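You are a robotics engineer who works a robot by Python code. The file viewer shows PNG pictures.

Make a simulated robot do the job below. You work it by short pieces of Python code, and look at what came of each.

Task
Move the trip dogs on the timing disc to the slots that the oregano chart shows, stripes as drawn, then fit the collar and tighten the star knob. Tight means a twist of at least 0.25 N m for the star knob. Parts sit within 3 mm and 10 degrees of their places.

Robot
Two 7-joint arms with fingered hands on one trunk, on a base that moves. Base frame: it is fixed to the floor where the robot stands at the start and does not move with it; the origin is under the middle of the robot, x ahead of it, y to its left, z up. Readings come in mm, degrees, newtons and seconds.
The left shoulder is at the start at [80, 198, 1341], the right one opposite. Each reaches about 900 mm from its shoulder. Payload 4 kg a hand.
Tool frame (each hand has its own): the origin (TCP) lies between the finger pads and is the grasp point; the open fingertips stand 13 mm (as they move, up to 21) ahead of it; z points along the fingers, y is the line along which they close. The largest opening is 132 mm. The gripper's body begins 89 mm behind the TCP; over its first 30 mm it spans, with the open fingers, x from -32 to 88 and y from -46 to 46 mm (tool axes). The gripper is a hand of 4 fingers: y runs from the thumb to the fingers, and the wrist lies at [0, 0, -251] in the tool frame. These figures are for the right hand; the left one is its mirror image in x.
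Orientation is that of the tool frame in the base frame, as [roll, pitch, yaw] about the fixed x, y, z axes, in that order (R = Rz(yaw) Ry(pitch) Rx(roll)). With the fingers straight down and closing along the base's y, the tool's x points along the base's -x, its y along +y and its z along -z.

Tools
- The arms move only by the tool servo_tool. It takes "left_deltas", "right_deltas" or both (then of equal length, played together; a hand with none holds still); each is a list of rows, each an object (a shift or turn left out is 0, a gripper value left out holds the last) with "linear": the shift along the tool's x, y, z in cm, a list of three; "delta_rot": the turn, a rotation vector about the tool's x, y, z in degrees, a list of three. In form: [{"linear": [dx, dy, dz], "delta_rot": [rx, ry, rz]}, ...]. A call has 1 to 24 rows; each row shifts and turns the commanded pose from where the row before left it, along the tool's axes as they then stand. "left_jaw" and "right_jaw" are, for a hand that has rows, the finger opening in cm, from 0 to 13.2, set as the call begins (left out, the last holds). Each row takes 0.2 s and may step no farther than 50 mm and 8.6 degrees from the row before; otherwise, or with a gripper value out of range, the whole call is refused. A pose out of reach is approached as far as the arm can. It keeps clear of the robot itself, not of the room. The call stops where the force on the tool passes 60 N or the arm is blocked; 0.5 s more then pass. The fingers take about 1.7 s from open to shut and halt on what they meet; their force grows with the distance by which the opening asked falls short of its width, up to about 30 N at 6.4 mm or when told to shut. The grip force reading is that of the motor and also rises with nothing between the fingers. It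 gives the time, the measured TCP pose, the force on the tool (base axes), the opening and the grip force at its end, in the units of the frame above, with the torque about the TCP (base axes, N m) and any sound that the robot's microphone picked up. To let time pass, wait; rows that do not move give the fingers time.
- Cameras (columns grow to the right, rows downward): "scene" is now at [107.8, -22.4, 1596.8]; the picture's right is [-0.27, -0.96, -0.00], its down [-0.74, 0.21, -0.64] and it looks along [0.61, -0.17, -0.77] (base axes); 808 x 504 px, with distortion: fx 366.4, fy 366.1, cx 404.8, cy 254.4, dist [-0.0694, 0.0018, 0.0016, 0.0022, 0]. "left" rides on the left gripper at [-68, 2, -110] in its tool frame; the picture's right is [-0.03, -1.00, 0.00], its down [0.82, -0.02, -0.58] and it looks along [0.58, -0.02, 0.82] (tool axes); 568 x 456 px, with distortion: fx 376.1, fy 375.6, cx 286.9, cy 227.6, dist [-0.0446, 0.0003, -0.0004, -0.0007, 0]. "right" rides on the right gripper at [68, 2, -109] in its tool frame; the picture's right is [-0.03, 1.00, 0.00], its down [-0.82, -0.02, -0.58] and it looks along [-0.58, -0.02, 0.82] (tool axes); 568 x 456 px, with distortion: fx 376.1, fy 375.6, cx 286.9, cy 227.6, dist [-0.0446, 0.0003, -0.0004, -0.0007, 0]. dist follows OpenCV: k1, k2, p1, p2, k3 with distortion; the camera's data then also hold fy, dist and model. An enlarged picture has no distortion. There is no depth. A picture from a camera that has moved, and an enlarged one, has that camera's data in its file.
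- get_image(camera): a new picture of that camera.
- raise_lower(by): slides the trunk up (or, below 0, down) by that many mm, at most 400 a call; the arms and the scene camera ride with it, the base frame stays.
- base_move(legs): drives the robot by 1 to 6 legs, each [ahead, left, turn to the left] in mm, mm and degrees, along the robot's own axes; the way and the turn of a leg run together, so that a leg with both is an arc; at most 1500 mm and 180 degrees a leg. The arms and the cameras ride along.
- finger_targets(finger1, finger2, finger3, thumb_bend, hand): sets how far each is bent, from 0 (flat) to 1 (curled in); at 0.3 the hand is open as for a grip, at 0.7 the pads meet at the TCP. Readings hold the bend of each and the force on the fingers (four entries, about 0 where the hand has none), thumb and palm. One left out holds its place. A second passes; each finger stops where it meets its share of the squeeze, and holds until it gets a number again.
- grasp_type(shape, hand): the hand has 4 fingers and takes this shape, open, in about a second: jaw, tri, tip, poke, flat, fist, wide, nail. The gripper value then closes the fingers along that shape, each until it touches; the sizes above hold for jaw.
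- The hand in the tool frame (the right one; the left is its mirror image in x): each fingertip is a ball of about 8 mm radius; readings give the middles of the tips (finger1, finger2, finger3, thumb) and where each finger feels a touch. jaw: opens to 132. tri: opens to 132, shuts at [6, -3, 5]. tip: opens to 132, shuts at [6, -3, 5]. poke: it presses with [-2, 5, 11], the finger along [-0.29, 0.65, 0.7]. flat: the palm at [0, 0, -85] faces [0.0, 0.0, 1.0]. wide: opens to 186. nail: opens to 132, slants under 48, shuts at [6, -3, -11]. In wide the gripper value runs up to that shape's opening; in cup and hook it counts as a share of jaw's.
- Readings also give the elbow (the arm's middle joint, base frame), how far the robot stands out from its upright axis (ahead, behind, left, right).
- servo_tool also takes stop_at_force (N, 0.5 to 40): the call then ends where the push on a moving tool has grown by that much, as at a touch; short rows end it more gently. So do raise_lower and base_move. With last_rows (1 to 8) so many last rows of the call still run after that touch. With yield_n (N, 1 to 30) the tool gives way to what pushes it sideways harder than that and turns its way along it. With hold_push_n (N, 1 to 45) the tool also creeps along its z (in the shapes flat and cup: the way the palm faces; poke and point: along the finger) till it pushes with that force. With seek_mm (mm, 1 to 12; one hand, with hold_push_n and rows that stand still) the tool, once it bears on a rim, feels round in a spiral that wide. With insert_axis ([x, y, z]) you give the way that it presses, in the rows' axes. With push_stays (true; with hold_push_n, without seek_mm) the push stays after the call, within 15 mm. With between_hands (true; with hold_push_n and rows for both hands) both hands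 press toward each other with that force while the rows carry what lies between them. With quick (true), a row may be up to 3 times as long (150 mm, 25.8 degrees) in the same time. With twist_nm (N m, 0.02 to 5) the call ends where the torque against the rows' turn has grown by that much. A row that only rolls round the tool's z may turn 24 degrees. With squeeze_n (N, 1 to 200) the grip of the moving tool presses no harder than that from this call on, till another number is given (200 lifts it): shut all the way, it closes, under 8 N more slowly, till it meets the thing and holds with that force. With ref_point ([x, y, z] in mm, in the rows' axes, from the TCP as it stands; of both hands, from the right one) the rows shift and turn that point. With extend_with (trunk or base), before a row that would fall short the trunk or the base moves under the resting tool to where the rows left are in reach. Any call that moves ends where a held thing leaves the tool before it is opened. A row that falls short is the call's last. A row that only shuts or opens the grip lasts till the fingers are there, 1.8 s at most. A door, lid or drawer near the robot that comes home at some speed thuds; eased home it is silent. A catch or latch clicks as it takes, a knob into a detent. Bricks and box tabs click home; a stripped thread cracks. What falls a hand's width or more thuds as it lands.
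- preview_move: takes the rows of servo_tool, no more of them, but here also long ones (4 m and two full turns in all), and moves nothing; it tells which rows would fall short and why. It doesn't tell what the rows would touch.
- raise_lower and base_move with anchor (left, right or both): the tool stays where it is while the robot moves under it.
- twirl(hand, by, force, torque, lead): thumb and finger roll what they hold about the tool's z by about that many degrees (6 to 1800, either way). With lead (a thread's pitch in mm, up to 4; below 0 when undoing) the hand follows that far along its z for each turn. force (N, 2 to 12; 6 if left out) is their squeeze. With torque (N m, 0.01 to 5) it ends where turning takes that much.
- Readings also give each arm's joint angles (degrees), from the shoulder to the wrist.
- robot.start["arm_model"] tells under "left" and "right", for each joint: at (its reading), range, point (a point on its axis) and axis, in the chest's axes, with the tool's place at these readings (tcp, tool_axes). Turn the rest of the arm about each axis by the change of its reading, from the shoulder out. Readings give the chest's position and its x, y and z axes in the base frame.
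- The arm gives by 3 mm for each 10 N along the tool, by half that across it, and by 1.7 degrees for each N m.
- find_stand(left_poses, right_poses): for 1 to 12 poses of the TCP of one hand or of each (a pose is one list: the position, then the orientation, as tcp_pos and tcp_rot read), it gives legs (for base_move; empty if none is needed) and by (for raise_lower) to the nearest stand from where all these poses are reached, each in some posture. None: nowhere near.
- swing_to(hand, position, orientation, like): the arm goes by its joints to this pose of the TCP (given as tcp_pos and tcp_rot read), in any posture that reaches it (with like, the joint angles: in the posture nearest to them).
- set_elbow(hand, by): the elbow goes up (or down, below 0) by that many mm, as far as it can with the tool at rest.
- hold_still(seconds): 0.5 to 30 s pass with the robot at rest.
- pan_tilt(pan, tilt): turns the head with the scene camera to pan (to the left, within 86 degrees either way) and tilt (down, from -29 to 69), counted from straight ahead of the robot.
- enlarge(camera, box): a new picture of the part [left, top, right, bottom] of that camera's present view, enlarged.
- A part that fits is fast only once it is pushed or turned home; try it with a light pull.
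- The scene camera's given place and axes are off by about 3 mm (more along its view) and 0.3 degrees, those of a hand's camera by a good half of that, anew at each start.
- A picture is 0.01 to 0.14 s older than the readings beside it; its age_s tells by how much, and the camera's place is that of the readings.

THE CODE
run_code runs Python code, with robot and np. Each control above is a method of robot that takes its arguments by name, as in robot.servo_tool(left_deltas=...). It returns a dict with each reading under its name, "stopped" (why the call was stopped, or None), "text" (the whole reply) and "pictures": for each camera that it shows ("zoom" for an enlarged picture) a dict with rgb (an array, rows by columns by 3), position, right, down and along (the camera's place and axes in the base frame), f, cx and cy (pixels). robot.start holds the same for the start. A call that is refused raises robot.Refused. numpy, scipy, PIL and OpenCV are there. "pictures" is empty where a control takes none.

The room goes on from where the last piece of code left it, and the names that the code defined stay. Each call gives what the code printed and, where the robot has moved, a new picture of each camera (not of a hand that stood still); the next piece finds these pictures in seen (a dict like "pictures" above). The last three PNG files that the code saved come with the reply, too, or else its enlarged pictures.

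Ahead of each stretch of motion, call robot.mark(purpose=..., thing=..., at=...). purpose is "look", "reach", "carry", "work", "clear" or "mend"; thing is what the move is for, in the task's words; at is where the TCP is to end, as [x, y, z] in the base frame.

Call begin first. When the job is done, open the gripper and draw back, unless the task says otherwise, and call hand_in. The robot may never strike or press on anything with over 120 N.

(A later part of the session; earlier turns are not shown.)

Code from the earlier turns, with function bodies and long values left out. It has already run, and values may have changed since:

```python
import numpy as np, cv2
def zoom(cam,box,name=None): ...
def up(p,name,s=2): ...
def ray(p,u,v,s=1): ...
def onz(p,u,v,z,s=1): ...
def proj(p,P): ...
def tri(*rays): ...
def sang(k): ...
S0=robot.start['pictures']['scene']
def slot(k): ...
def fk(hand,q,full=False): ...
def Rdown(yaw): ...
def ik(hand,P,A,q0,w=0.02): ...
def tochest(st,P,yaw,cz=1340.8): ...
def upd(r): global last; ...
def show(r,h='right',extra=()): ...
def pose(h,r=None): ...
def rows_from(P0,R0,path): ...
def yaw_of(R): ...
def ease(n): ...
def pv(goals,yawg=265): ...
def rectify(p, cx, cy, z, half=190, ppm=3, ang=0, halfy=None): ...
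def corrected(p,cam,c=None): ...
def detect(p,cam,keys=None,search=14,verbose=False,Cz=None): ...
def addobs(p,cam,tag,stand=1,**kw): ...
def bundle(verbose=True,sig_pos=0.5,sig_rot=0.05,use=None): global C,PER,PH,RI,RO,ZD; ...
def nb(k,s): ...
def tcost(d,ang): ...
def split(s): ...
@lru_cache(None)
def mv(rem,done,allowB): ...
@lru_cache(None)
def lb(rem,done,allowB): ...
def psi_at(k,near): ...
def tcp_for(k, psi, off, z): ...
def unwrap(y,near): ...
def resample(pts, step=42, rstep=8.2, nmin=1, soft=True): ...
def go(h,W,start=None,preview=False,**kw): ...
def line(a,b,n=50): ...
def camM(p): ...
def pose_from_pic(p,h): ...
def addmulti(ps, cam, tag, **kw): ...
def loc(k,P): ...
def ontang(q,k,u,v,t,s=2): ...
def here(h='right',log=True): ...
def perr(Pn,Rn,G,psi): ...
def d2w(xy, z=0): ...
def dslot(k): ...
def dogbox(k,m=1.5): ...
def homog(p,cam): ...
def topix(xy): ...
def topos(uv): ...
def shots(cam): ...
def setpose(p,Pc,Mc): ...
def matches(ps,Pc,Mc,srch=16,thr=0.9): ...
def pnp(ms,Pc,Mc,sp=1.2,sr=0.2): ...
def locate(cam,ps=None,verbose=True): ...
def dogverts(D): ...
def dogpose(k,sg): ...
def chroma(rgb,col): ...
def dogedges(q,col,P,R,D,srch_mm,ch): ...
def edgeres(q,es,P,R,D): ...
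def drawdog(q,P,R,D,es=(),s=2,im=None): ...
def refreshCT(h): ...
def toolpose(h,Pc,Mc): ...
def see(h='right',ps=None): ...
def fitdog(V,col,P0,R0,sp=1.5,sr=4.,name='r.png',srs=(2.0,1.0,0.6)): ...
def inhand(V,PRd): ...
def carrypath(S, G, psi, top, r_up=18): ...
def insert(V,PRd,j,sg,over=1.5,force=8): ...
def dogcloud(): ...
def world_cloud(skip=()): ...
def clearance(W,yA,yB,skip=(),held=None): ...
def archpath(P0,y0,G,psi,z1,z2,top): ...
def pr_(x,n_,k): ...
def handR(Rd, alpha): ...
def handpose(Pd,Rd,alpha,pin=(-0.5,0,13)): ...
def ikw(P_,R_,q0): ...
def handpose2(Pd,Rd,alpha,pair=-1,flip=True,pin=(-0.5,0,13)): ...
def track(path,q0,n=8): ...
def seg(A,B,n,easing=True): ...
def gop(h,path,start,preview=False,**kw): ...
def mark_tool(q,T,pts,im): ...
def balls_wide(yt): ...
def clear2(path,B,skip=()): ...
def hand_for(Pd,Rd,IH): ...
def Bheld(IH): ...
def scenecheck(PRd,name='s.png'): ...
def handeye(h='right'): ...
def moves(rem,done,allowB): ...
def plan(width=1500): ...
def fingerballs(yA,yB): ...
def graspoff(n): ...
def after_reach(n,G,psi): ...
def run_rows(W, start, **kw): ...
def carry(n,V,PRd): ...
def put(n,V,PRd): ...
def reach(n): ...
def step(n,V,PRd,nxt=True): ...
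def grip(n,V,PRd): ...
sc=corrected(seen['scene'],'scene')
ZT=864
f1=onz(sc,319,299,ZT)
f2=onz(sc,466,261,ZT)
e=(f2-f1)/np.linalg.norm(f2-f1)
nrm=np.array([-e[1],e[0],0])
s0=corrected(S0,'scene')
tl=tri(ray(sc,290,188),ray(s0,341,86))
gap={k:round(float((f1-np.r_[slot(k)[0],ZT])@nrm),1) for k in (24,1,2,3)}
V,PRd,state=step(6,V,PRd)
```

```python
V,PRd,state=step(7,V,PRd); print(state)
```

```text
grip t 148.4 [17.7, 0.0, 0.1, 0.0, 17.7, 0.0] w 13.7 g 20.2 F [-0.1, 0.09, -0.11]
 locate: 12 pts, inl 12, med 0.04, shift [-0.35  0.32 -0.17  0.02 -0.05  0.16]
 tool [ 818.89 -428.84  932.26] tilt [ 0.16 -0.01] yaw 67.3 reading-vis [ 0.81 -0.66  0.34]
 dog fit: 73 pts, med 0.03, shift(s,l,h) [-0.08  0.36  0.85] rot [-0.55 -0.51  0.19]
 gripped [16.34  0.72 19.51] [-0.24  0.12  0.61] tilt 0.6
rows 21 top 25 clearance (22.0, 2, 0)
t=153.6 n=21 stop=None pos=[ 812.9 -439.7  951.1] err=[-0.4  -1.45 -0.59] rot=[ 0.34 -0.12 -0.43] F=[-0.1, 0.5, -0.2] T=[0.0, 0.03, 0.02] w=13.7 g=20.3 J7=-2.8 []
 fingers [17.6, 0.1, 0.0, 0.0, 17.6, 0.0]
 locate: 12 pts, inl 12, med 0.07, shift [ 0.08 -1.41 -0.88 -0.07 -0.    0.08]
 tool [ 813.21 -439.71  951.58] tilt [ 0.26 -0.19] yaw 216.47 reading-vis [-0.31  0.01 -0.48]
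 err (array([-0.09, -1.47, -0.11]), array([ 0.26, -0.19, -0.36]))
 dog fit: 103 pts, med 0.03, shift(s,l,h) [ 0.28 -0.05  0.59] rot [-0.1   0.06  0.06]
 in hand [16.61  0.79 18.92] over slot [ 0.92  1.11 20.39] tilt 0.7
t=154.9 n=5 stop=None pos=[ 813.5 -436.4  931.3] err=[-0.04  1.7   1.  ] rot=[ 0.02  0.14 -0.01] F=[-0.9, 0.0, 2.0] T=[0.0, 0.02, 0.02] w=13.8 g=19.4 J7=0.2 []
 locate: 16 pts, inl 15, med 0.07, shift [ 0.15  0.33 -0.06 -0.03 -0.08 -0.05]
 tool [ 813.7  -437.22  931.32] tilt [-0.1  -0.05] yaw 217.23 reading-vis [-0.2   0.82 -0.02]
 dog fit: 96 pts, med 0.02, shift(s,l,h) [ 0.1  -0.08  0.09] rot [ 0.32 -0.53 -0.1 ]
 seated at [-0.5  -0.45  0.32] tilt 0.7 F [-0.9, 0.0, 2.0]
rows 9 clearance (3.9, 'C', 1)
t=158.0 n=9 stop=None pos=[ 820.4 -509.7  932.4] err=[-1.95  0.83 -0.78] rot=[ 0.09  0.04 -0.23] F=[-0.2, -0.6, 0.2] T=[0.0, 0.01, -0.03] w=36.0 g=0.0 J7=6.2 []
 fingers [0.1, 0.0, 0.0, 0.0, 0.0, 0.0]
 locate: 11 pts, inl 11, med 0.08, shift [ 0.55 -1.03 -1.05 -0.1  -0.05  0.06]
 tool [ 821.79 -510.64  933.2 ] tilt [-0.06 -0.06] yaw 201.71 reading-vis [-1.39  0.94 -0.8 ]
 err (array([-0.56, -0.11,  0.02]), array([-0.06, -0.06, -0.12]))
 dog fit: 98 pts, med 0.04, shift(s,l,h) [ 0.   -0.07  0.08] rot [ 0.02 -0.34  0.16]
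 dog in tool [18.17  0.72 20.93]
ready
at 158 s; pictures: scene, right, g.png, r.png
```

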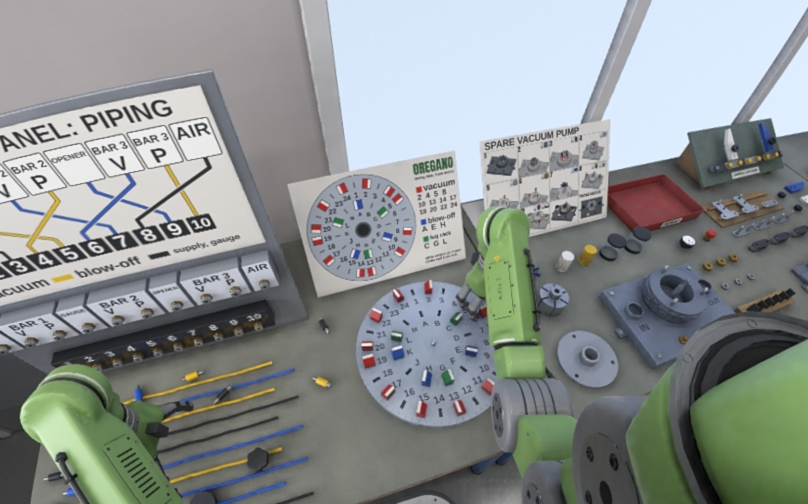

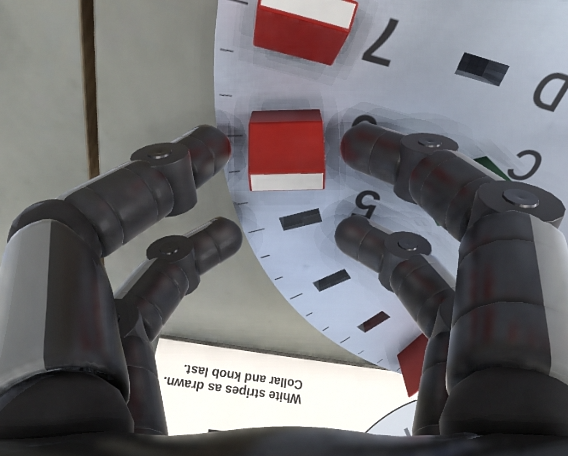

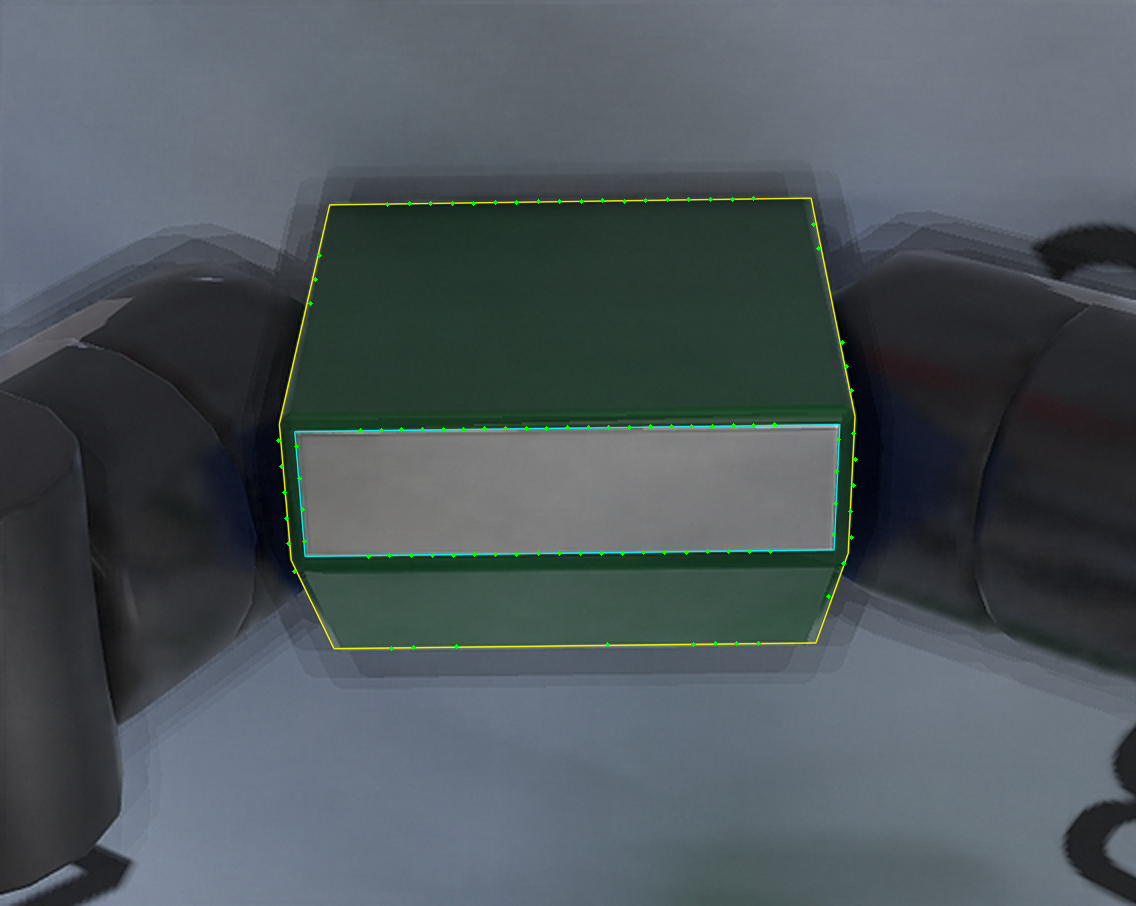

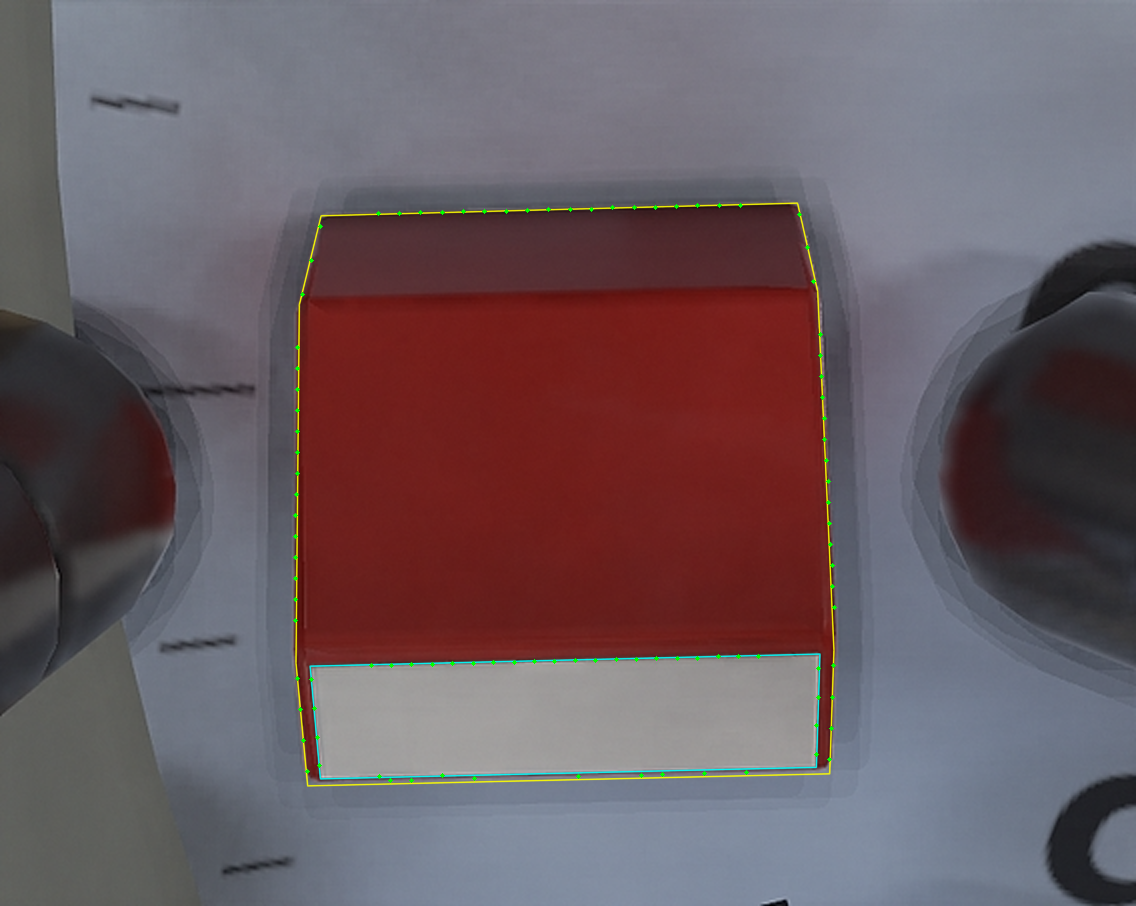

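```python
V,PRd,state=step(8,V,PRd); print(state)
if state=='ready': V,PRd,state=step(9,V,PRd); print(state)
```

```text
grip t 160.0 [17.6, 0.0, 0.0, 0.0, 17.9, 0.0] w 12.9 g 20.3 F [0.13, -0.07, 0.05]
 locate: 13 pts, inl 13, med 0.06, shift [ 0.68 -0.76 -0.71 -0.23  0.03 -0.  ]
 tool [ 821.88 -510.93  933.44] tilt [-0.22 -0.04] yaw 201.68 reading-vis [-1.38  1.03 -0.94]
 dog fit: 107 pts, med 0.02, shift(s,l,h) [-0.02  0.53  1.18] rot [-0.17  0.43 -0.17]
 gripped [18.25  1.55 20.  ] [-0.43  0.04  1.26] tilt 0.2
rows 7 top 25 clearance (16.9, 7, 0)
t=162.0 n=7 stop=None pos=[ 876.2 -456.8  950.3] err=[-1.17  1.34 -1.89] rot=[-0.3   0.11  0.17] F=[-0.2, 0.6, -0.8] T=[0.0, 0.01, 0.02] w=12.9 g=19.8 J7=-14.8 []
 fingers [17.9, 0.1, 0.0, 0.0, 17.7, 0.0]
 locate: 13 pts, inl 12, med 0.06, shift [ 1.3   0.05 -0.03 -0.01 -0.04  0.02]
 tool [ 877.44 -457.57  951.26] tilt [-0.27  0.08] yaw 232.05 reading-vis [-1.24  0.77 -0.96]
 err (array([ 0.07,  0.57, -0.92]), array([-0.27,  0.08,  0.22]))
 dog fit: 95 pts, med 0.03, shift(s,l,h) [-0.13  0.    0.23] rot [-0.2  -0.16 -0.19]
 in hand [18.35  1.51 19.77] over slot [-0.15 -0.3  19.39] tilt 0.3
t=163.3 n=5 stop=None pos=[ 877.8 -457.8  932.6] err=[0.43 0.23 1.45] rot=[ 0.22 -0.04 -0.08] F=[-2.1, -0.6, 2.8] T=[-0.06, 0.05, 0.0] w=12.9 g=20.0 J7=-12.0 []
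 locate: 6 pts, inl 6, med 0.04, shift [ 0.51  0.76 -0.62 -0.04 -0.06  0.03]
 tool [ 878.15 -457.92  932.  ] tilt [ 0.21 -0.04] yaw 231.97 reading-vis [-0.35  0.12  0.6 ]
 dog fit: 90 pts, med 0.02, shift(s,l,h) [-0.18  0.11  0.33] rot [0.06 0.02 0.05]
 seated at [ 0.41 -0.43  0.32] tilt 0.3 F [-2.1, -0.6, 2.8]
rows 10 clearance (3.3, 4, 0)
t=166.6 n=10 stop=None pos=[ 747.7 -528.9  933.1] err=[-1.5   0.32 -0.08] rot=[ 0.5   0.06 -0.33] F=[-0.1, 0.3, -0.1] T=[0.03, -0.03, -0.01] w=37.8 g=0.1 J7=12.8 []
 fingers [0.1, 0.1, 0.0, 0.0, 0.1, 0.0]
 locate: 8 pts, inl 8, med 0.06, shift [ 0.21 -0.36 -1.42 -0.22 -0.01  0.04]
 tool [ 748.12 -529.2   933.81] tilt [ 0.12 -0.01] yaw 186.52 reading-vis [-0.42  0.3  -0.71]
 err (array([-1.08,  0.02,  0.63]), array([ 0.12, -0.01, -0.31]))
 dog fit: 119 pts, med 0.08, shift(s,l,h) [-0.36  0.01 -0.34] rot [0.32 0.02 0.24]
 dog in tool [-20.22   0.74  21.98]
ready
 grip t 171.7 [0.0, 16.7, 16.7, 0.1, 0.1, 0.0] w 4.9 g 20.1 F [0.0, -0.02, -0.07]
 locate: 8 pts, inl 8, med 0.07, shift [ 0.24 -0.44 -1.24 -0.17  0.05  0.07]
 tool [ 747.93 -529.4   934.38] tilt [ 0.15 -0.01] yaw 186.63 reading-vis [-0.33  0.4  -0.88]
 dog fit: 103 pts, med 0.04, shift(s,l,h) [ 0.28 -0.6   1.3 ] rot [ 1.11 -0.01 -0.14]
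 gripped [-20.15   1.22  21.25] [-0.28 -0.08  0.96] tilt 1.4
rows 7 top 25 clearance (13.6, 9, 0)
t=173.6 n=7 stop=None pos=[ 821.5 -511.   952.9] err=[-0.8   0.13 -0.53] rot=[ 0.02  0.14 -0.13] F=[0.0, 0.3, -0.3] T=[-0.01, -0.01, 0.01] w=4.9 g=19.6 J7=-11.7 []
 fingers [0.0, 16.7, 16.7, 0.0, 0.0, 0.0]
 locate: 13 pts, inl 13, med 0.07, shift [ 0.78  1.03 -1.1  -0.01  0.    0.09]
 tool [ 822.62 -510.82  952.62] tilt [ 0.02 -0.01] yaw 216.69 reading-vis [-1.12 -0.18  0.28]
 err (array([ 0.32,  0.31, -0.81]), array([ 0.02, -0.01, -0.14]))
 dog fit: 102 pts, med 0.05, shift(s,l,h) [0.54 0.11 0.77] rot [ 0.24  0.38 -0.36]
 in hand [-19.69   1.07  20.47] over slot [ 0.14 -0.   19.97] tilt 1.8
t=175.0 n=5 stop=None pos=[ 823.  -510.9  932.4] err=[ 0.52 -0.23  0.54] rot=[0.02 0.14 0.22] F=[-0.4, 0.1, 1.4] T=[0.03, 0.04, 0.01] w=5.0 g=20.3 J7=-8.6 []
 locate: 13 pts, inl 13, med 0.09, shift [-0.42  0.18 -1.28 -0.04  0.02 -0.07]
 tool [ 823.27 -510.81  932.7 ] tilt [-0.07  0.07] yaw 217.11 reading-vis [-0.27 -0.09 -0.3 ]
 dog fit: 112 pts, med 0.07, shift(s,l,h) [-0.24 -0.   -0.22] rot [-0.99 -0.19  0.23]
 seated at [ 0.16 -0.68 -0.22] tilt 0.8 F [-0.4, 0.1, 1.4]
rows 12 clearance (3.9, 5, 0)
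t=178.5 n=12 stop=None pos=[ 709.8 -522.9  932.3] err=[-0.31  0.71 -0.88] rot=[ 0.17  0.14 -0.13] F=[-0.4, -0.6, 0.2] T=[0.04, 0.02, -0.05] w=36.0 g=0.1 J7=38.9 []
 fingers [0.1, 0.0, 0.0, 0.1, 0.0, 0.0]
 locate: 8 pts, inl 8, med 0.04, shift [-0.17  0.03 -1.34 -0.04 -0.13  0.08]
 tool [ 709.61 -523.15  932.63] tilt [0.03 0.01] yaw 156.79 reading-vis [ 0.19  0.25 -0.33]
 err (array([-0.5 ,  0.45, -0.55]), array([ 0.03,  0.01, -0.03]))
 dog fit: 102 pts, med 0.02, shift(s,l,h) [ 0.19  0.05 -0.18] rot [ 0.17 -0.59  0.21]
 dog in tool [17.83  0.75 20.64]
ready
at 178 s; pictures: scene, right, g.png, r.png
```

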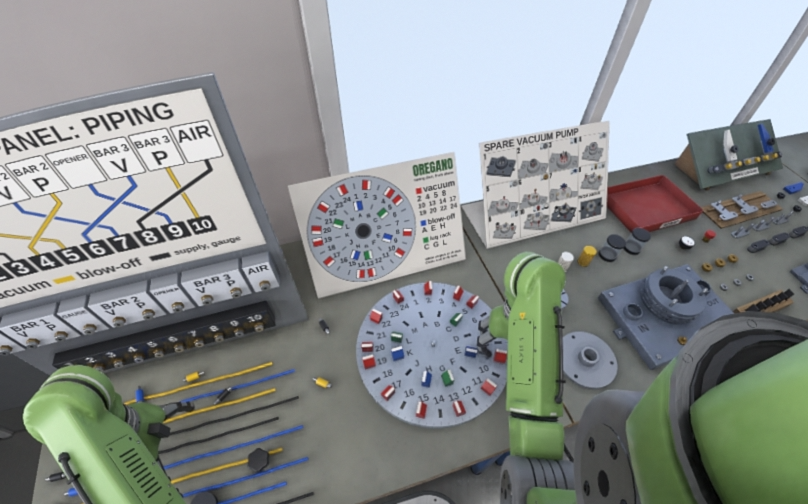

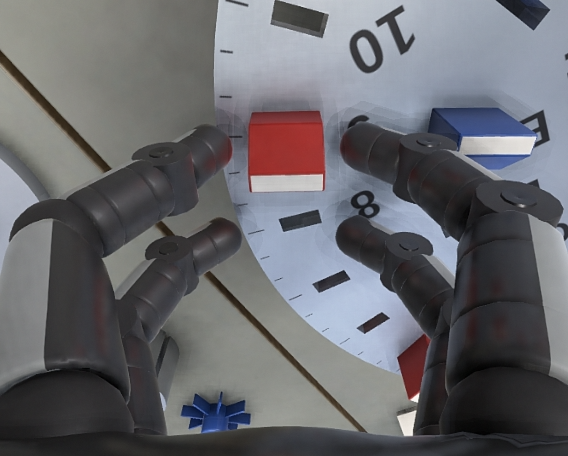

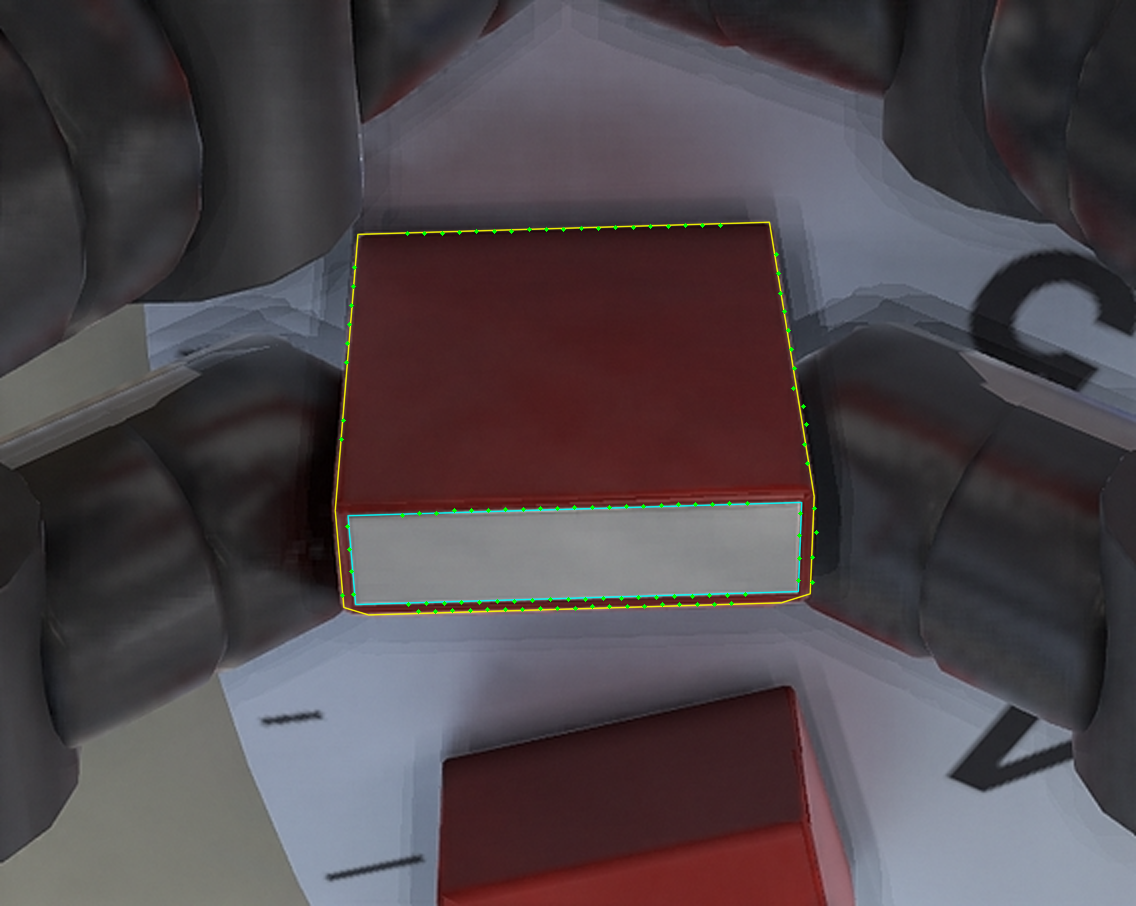

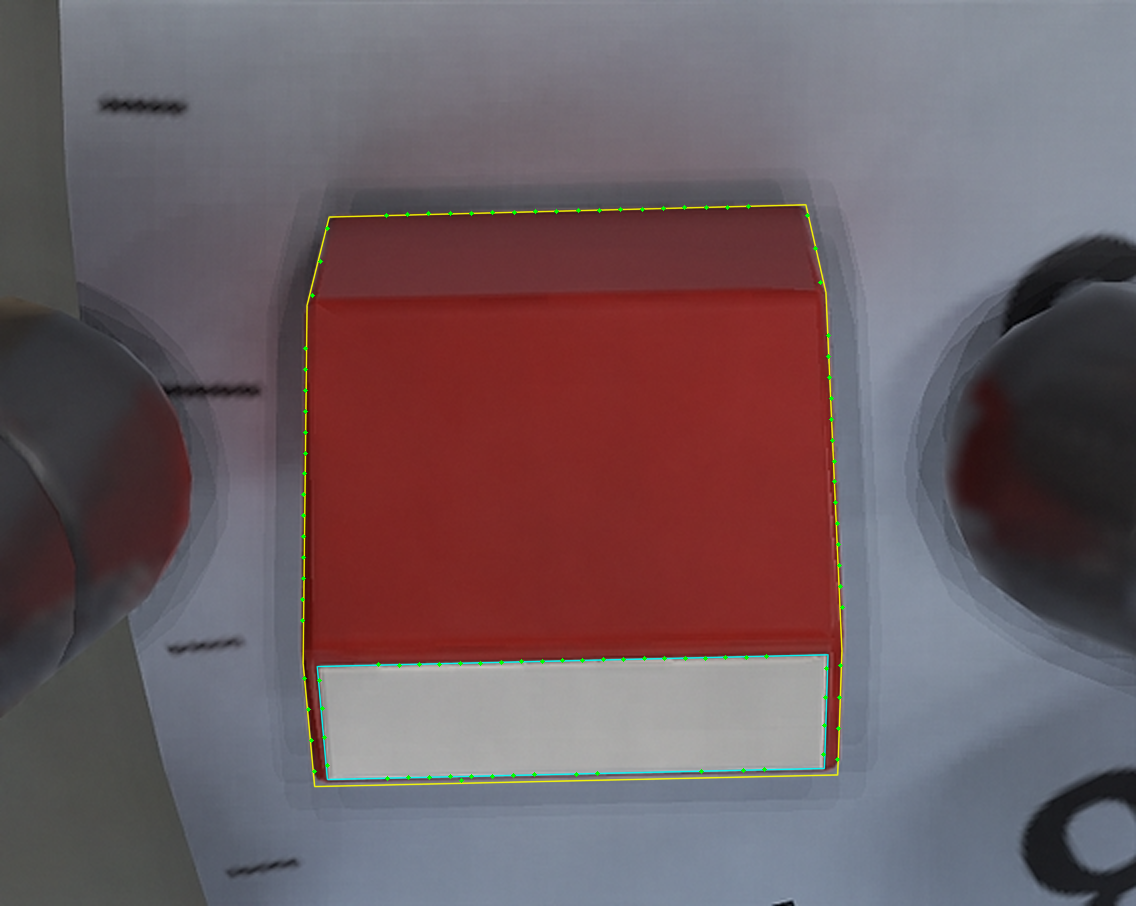

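```python
V,PRd,state=step(10,V,PRd); print(state)
```

```text
grip t 180.8 [17.9, 0.0, 0.0, 0.1, 17.8, 0.1] w 12.6 g 20.4 F [0.02, -0.05, 0.02]
 locate: 10 pts, inl 10, med 0.07, shift [ 0.11 -0.42 -1.26  0.14  0.    0.07]
 tool [ 709.31 -523.15  932.77] tilt [0.18 0.07] yaw 156.85 reading-vis [ 0.19  0.25 -0.17]
 dog fit: 105 pts, med 0.02, shift(s,l,h) [-0.02  0.37  0.6 ] rot [-0.33  0.7  -0.75]
 gripped [17.7   1.14 20.21] [-0.39 -0.13  0.42] tilt 0.2
rows 6 top 25 clearance (13.1, 'E', 0)
t=182.5 n=6 stop=None pos=[ 747.4 -528.3  953.2] err=[0.28 0.99 0.81] rot=[-0.01 -0.1  -0.23] F=[0.3, 0.2, -0.4] T=[0.01, -0.01, -0.02] w=12.5 g=19.9 J7=23.0 []
 fingers [18.1, 0.1, 0.1, 0.0, 18.1, 0.0]
 locate: 14 pts, inl 14, med 0.03, shift [-0.57 -2.44 -1.49  0.05 -0.03  0.04]
 tool [ 746.56 -529.61  952.26] tilt [-0.   -0.12] yaw 171.64 reading-vis [0.84 1.31 0.94]
 err (array([-0.56, -0.32, -0.14]), array([-0.  , -0.12, -0.19]))
 dog fit: 93 pts, med 0.03, shift(s,l,h) [-0.11 -0.13  0.16] rot [-0.14  0.04 -0.2 ]
 in hand [17.82  0.98 20.06] over slot [ 0.5   0.59 19.98] tilt 0.4
t=183.8 n=5 stop=None pos=[ 748.1 -528.6  931.4] err=[ 0.79  0.29 -0.04] rot=[0.03 0.2  0.01] F=[-0.5, -0.4, 0.6] T=[0.03, 0.03, 0.01] w=12.5 g=19.5 J7=26.1 []
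 locate: 6 pts, inl 6, med 0.02, shift [-0.59 -0.09 -0.4   0.02  0.08 -0.  ]
 tool [ 747.62 -528.97  932.19] tilt [0.01 0.09] yaw 172.64 reading-vis [ 0.48  0.37 -0.79]
 dog fit: 106 pts, med 0.03, shift(s,l,h) [ 0.04  0.01 -0.01] rot [ 0.29 -0.36 -0.02]
 seated at [-0.06 -0.4  -0.03] tilt 0.3 F [-0.5, -0.4, 0.6]
rows 12 clearance (3.4, 'K', 9)
t=187.5 n=12 stop=None pos=[ 722.8 -301.7  934.3] err=[-0.9   1.09  1.12] rot=[ 0.17  0.22 -0.03] F=[-0.3, 0.4, 0.1] T=[0.04, 0.03, 0.0] w=36.0 g=0.0 J7=47.6 []
 fingers [0.0, 0.0, 0.1, 0.1, 0.0, 0.1]
 locate: 31 pts, inl 30, med 0.06, shift [ 1.17 -0.09  0.17  0.    0.17  0.06]
 tool [ 724.05 -301.33  933.95] tilt [0.05 0.2 ] yaw 186.8 reading-vis [-1.25 -0.37  0.35]
 err (array([0.35, 1.47, 0.76]), array([ 0.05,  0.2 , -0.03]))
 dog fit: 111 pts, med 0.03, shift(s,l,h) [ 0.06 -0.01  0.07] rot [ 0.16 -0.6   0.28]
 dog in tool [-16.95  -0.51  21.64]
ready
at 188 s; pictures: scene, right, g.png, r.png
```

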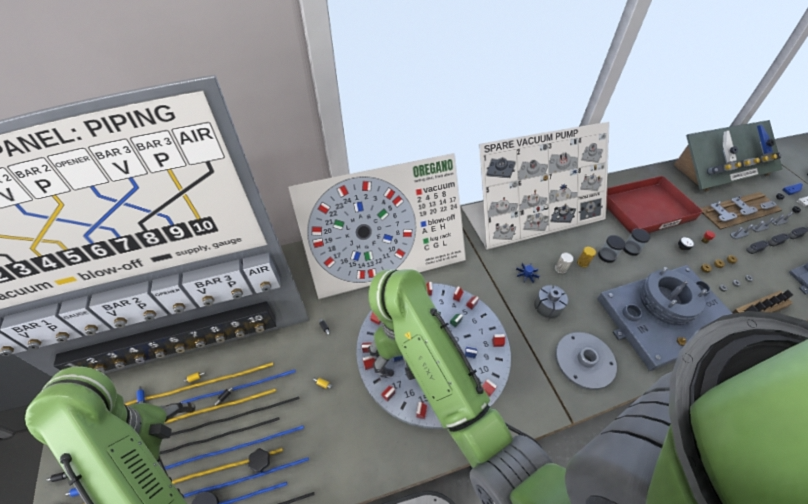

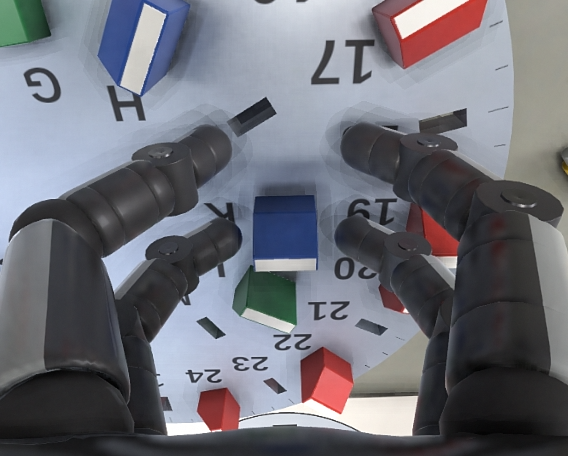

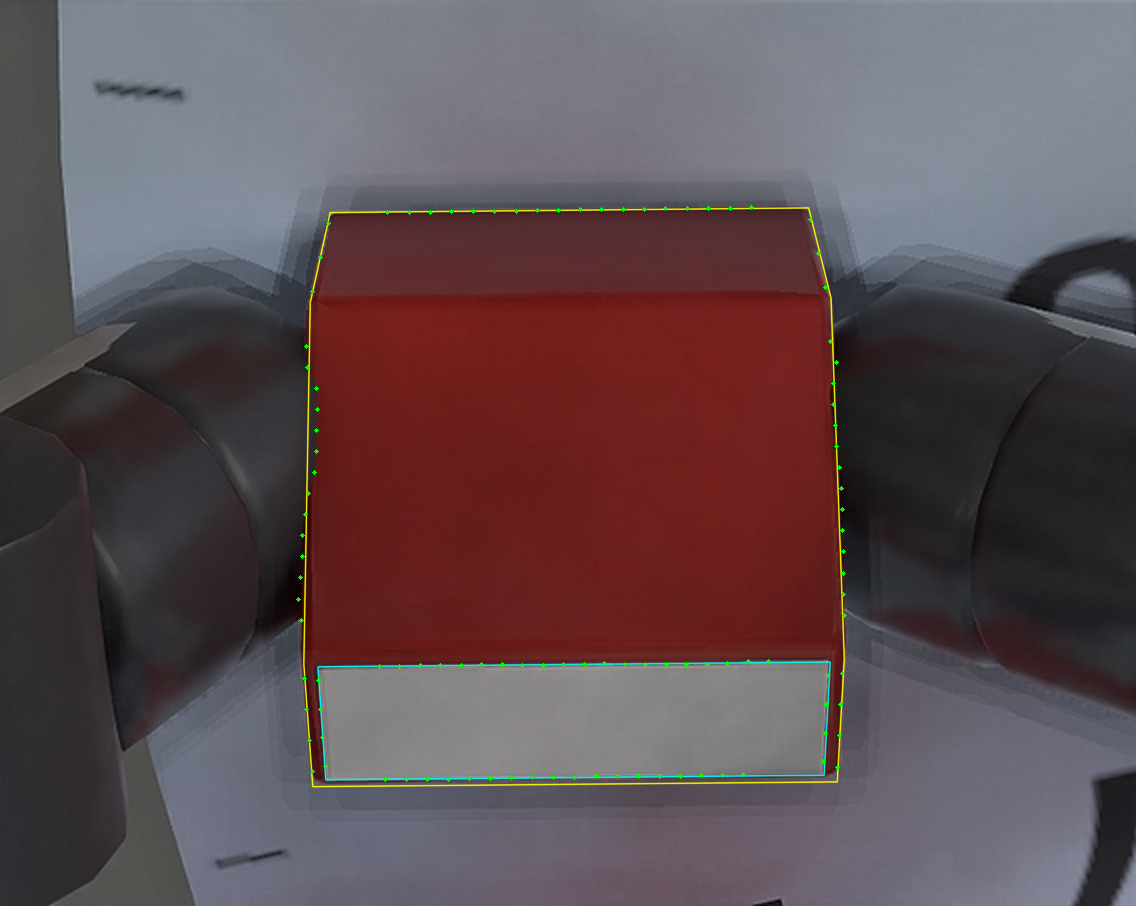

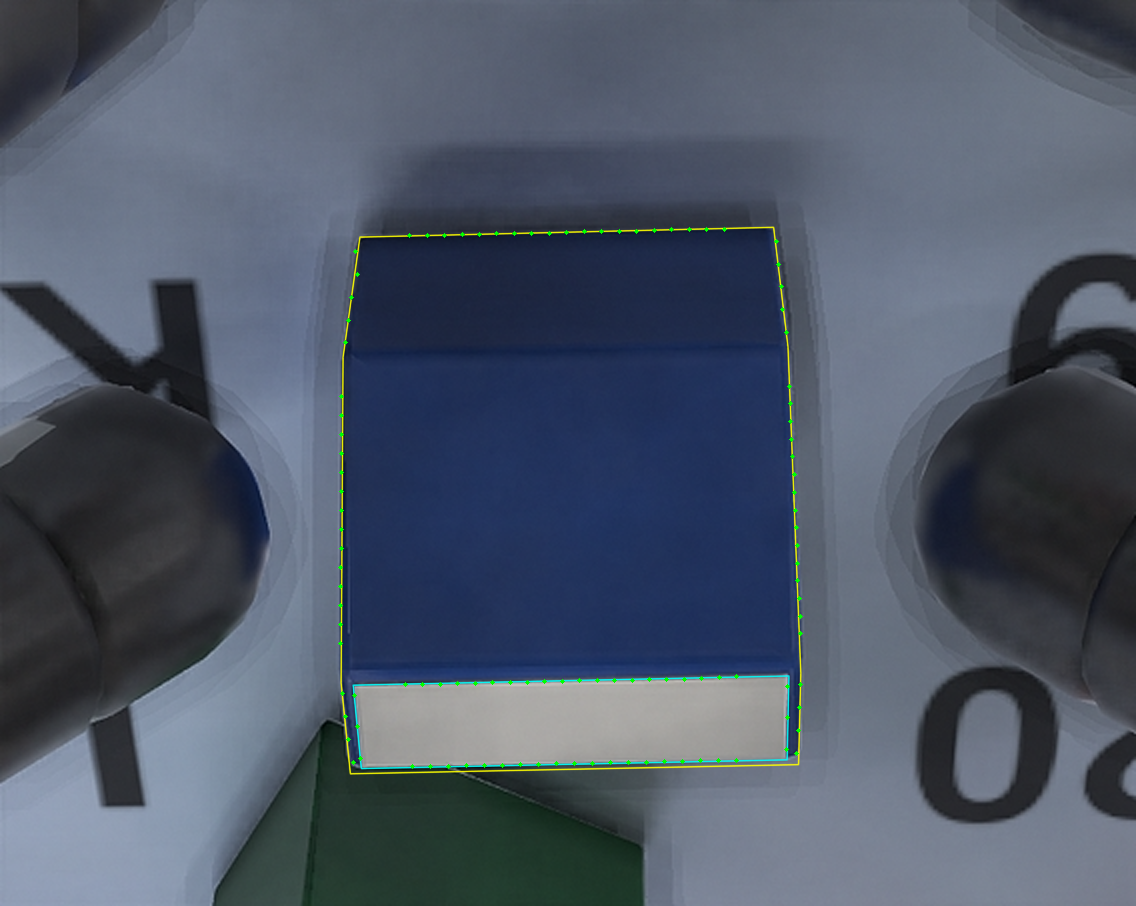

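```python
V,PRd,state=step(11,V,PRd); print(state)
```

```text
grip t 189.5 [0.0, 17.3, 17.6, 0.1, 0.0, 0.0] w 6.6 g 19.6 F [-0.06, 0.08, 0.1]
 locate: 30 pts, inl 30, med 0.08, shift [ 1.09 -0.33  0.31  0.07  0.2   0.06]
 tool [ 723.66 -301.92  933.58] tilt [0.14 0.21] yaw 186.79 reading-vis [-1.06 -0.18  0.22]
 dog fit: 88 pts, med 0.02, shift(s,l,h) [0.12 0.58 1.05] rot [0.21 0.15 0.35]
 gripped [-17.48   0.64  20.22] [0.65 0.27 1.12] tilt 0.6
rows 15 top 50 clearance (11.9, 'L', 4)
t=197.4 n=15 stop=None pos=[ 834.7 -388.3  951.8] err=[-0.19  0.77 -0.6 ] rot=[-0.12  0.19 -0.13] F=[0.1, 0.1, -0.3] T=[0.0, -0.03, -0.03] w=6.6 g=19.9 J7=-48.8 []
 fingers [0.1, 17.7, 17.7, 0.1, 0.0, 0.0]
 locate: 25 pts, inl 24, med 0.08, shift [ 0.97 -1.1  -3.41  0.58  0.    0.3 ]
 tool [ 836.05 -388.48  950.96] tilt [0.46 0.08] yaw 276.96 reading-vis [-1.35  0.18  0.84]
 err (array([ 1.16,  0.6 , -1.45]), array([0.46, 0.08, 0.13]))
 dog fit: 91 pts, med 0.03, shift(s,l,h) [-0.62  0.01  0.98] rot [-0.15 -0.67 -0.13]
 in hand [-17.     0.6   19.24] over slot [ 1.22 -0.13 19.67] tilt 1.8
t=201.4 n=5 stop=None pos=[ 832.7 -389.2  931.6] err=[-1.95 -0.48  0.98] rot=[-0.33  0.27  0.11] F=[0.3, 0.3, 1.3] T=[0.03, -0.03, 0.01] w=6.6 g=20.0 J7=-45.9 []
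 locate: 25 pts, inl 25, med 0.08, shift [ 0.72  1.16 -1.02 -0.08 -0.02  0.02]
 tool [ 834.54 -388.77  932.15] tilt [-0.38  0.23] yaw 276.44 reading-vis [-1.84 -0.43 -0.55]
 dog fit: 92 pts, med 0.03, shift(s,l,h) [ 0.19 -0.02 -0.06] rot [-0.18  0.24 -0.23]
 seated at [-0.2   0.11  0.56] tilt 0.7 F [0.3, 0.3, 1.3]
rows 12 clearance (2.6, 2, 0)
t=208.9 n=12 stop=None pos=[ 607.1 -415.7  933.2] err=[-1.78  0.15  0.02] rot=[-0.31  0.06 -0.43] F=[0.4, -0.7, 0.5] T=[0.0, 0.03, 0.0] w=34.5 g=0.1 J7=-48.7 []
 fingers [0.1, 0.0, 0.1, 0.0, 0.1, 0.0]
 locate: 15 pts, inl 15, med 0.08, shift [-0.41  1.23 -1.57 -0.07  0.01  0.12]
 tool [ 607.18 -414.87  933.41] tilt [-0.36  0.03] yaw 276.45 reading-vis [-0.08 -0.83 -0.21]
 err (array([-1.7 ,  0.99,  0.22]), array([-0.36,  0.03, -0.38]))
 dog fit: 92 pts, med 0.03, shift(s,l,h) [-0.22  0.22  0.15] rot [-0.23 -0.63  0.08]
 dog in tool [-16.07  -0.42  20.97]
ready
at 209 s; pictures: scene, right, g.png, r.png
```

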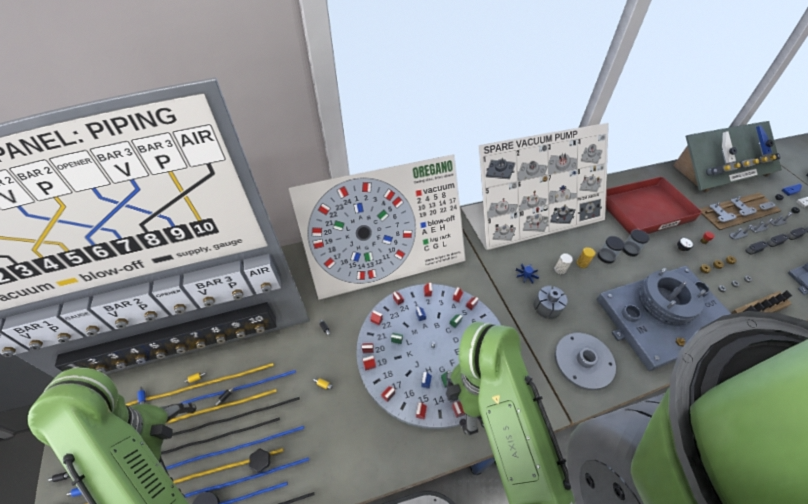

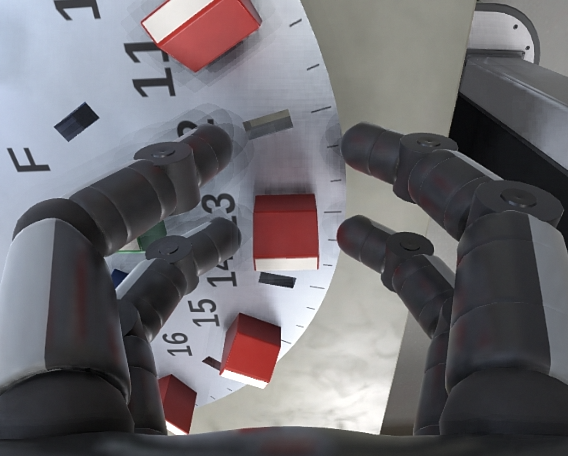

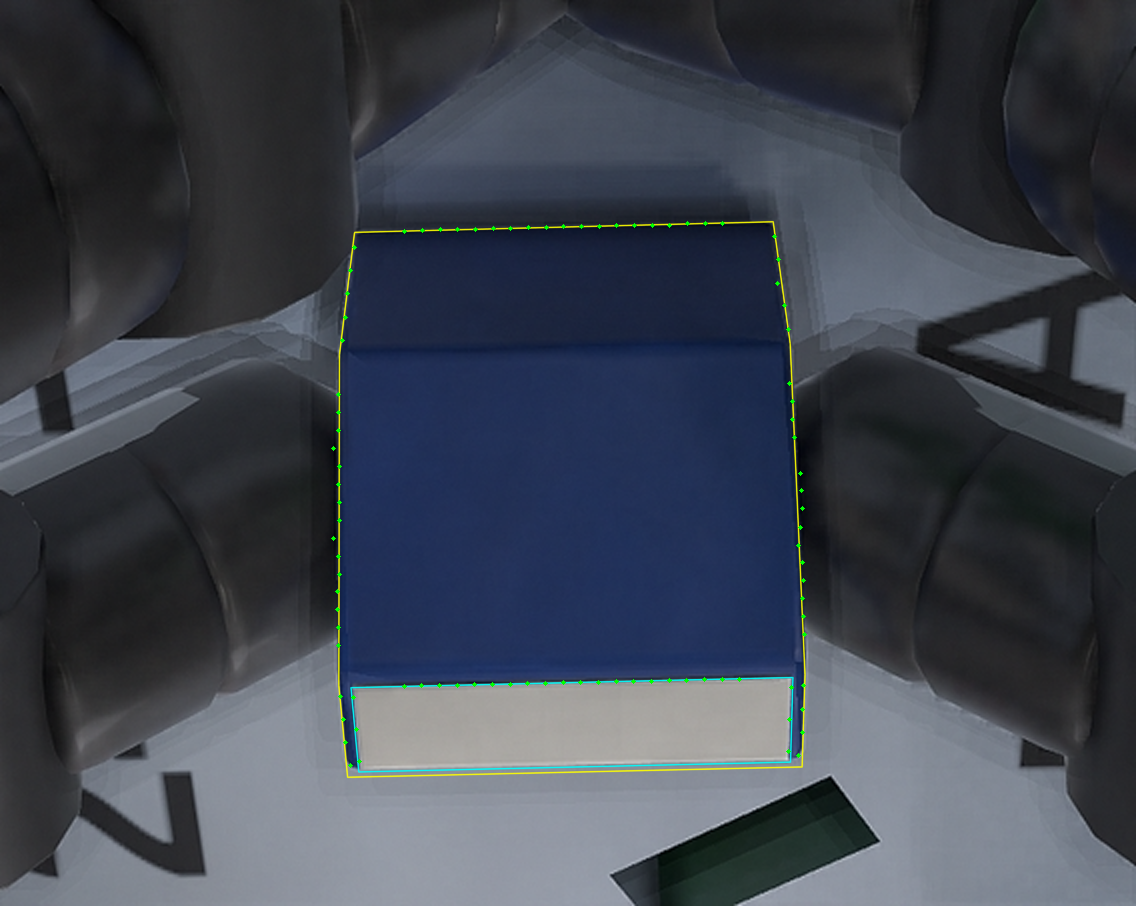

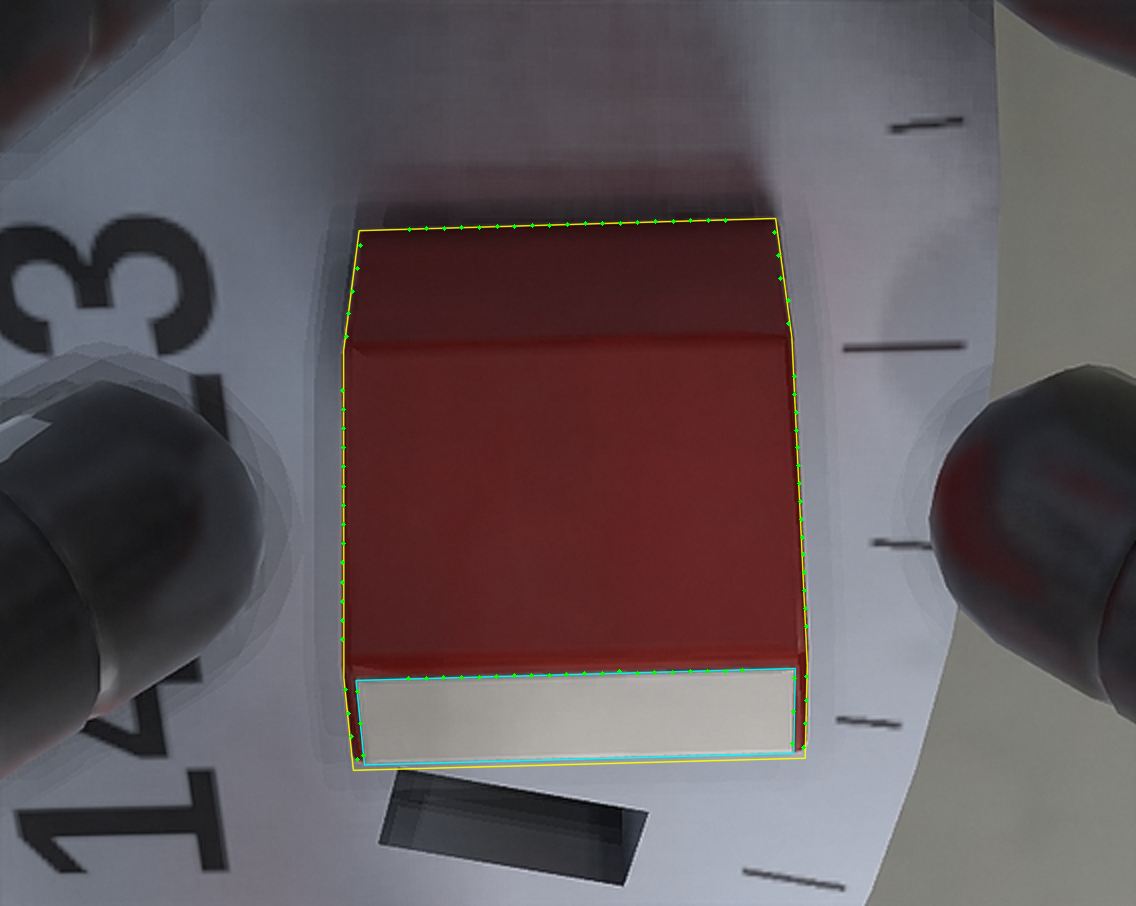

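```python
V,PRd,state=step(12,V,PRd); print(state)
if state=='ready': V,PRd,state=step(13,V,PRd); print(state)
```

```text
grip t 211.9 [0.1, 16.6, 16.5, 0.1, 0.0, 0.1] w 3.3 g 20.2 F [0.42, 0.08, 0.1]
 locate: 18 pts, inl 18, med 0.05, shift [-0.33  1.29 -1.63 -0.07  0.02  0.12]
 tool [ 606.96 -414.75  933.42] tilt [-0.38  0.02] yaw 276.46 reading-vis [-0.06 -0.95 -0.12]
 dog fit: 86 pts, med 0.03, shift(s,l,h) [ 0.11 -0.34  1.11] rot [ 0.54 -0.56 -0.69]
 gripped [-16.15  -0.84  19.87] [-0.05  0.14  1.26] tilt 1.2
rows 11 top 50 clearance (11.7, 11, 7)
t=213.2 n=11 stop=None pos=[ 620.8 -432.7  981.4] err=[-51.88  73.94  29.34] rot=[ -0.08  -0.06 -36.63] F=[0.4, -0.2, -0.5] T=[0.01, 0.03, 0.02] w=3.3 g=20.1 J7=-70.6 []
 fingers [0.1, 16.6, 16.6, 0.0, 0.0, 0.1]
 locate: 24 pts, inl 24, med 0.05, shift [ 0.34  0.43 -0.69 -0.06  0.18  0.02]
 tool [ 620.12 -432.2   982.46] tilt [-0.09  0.2 ] yaw 285.23 reading-vis [ 0.68 -0.5  -1.06]
 err (array([-52.56,  74.44,  30.4 ]), array([ -0.15,   0.16, -36.59]))
 dog fit: 85 pts, med 0.03, shift(s,l,h) [-0.23  0.11  0.36] rot [ 0.8  -0.24  0.53]
 in hand [-15.96  -0.55  19.52] over slot [-35.09  83.7   50.74] tilt 2.2
Traceback (most recent call last):
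  File "code76", line 2, in <module>
    V,PRd,state=step(12,V,PRd); print(state)
                ~~~~^^^^^^^^^^
  File "code64", line 7, in step
    ok,V,PRd=put(n,V2,P2)
             ~~~^^^^^^^^^
  File "code63", line 28, in put
    l_=loc(j,PRd[0]); assert np.hypot(*l_[:2])<5 and l_[2]>15.5 and PRd[1][2,2]>np.cos(np.radians(4)),l_
                             ^^^^^^^^^^^^^^^^^^^^^^^^^^^^^^^^^^^^^^^^^^^^^^^^^^^^^^^^^^^^^^^^^^^^^^^^
AssertionError: [-35.09  83.7   50.74]
at 213 s; pictures: scene, right, r.png
```

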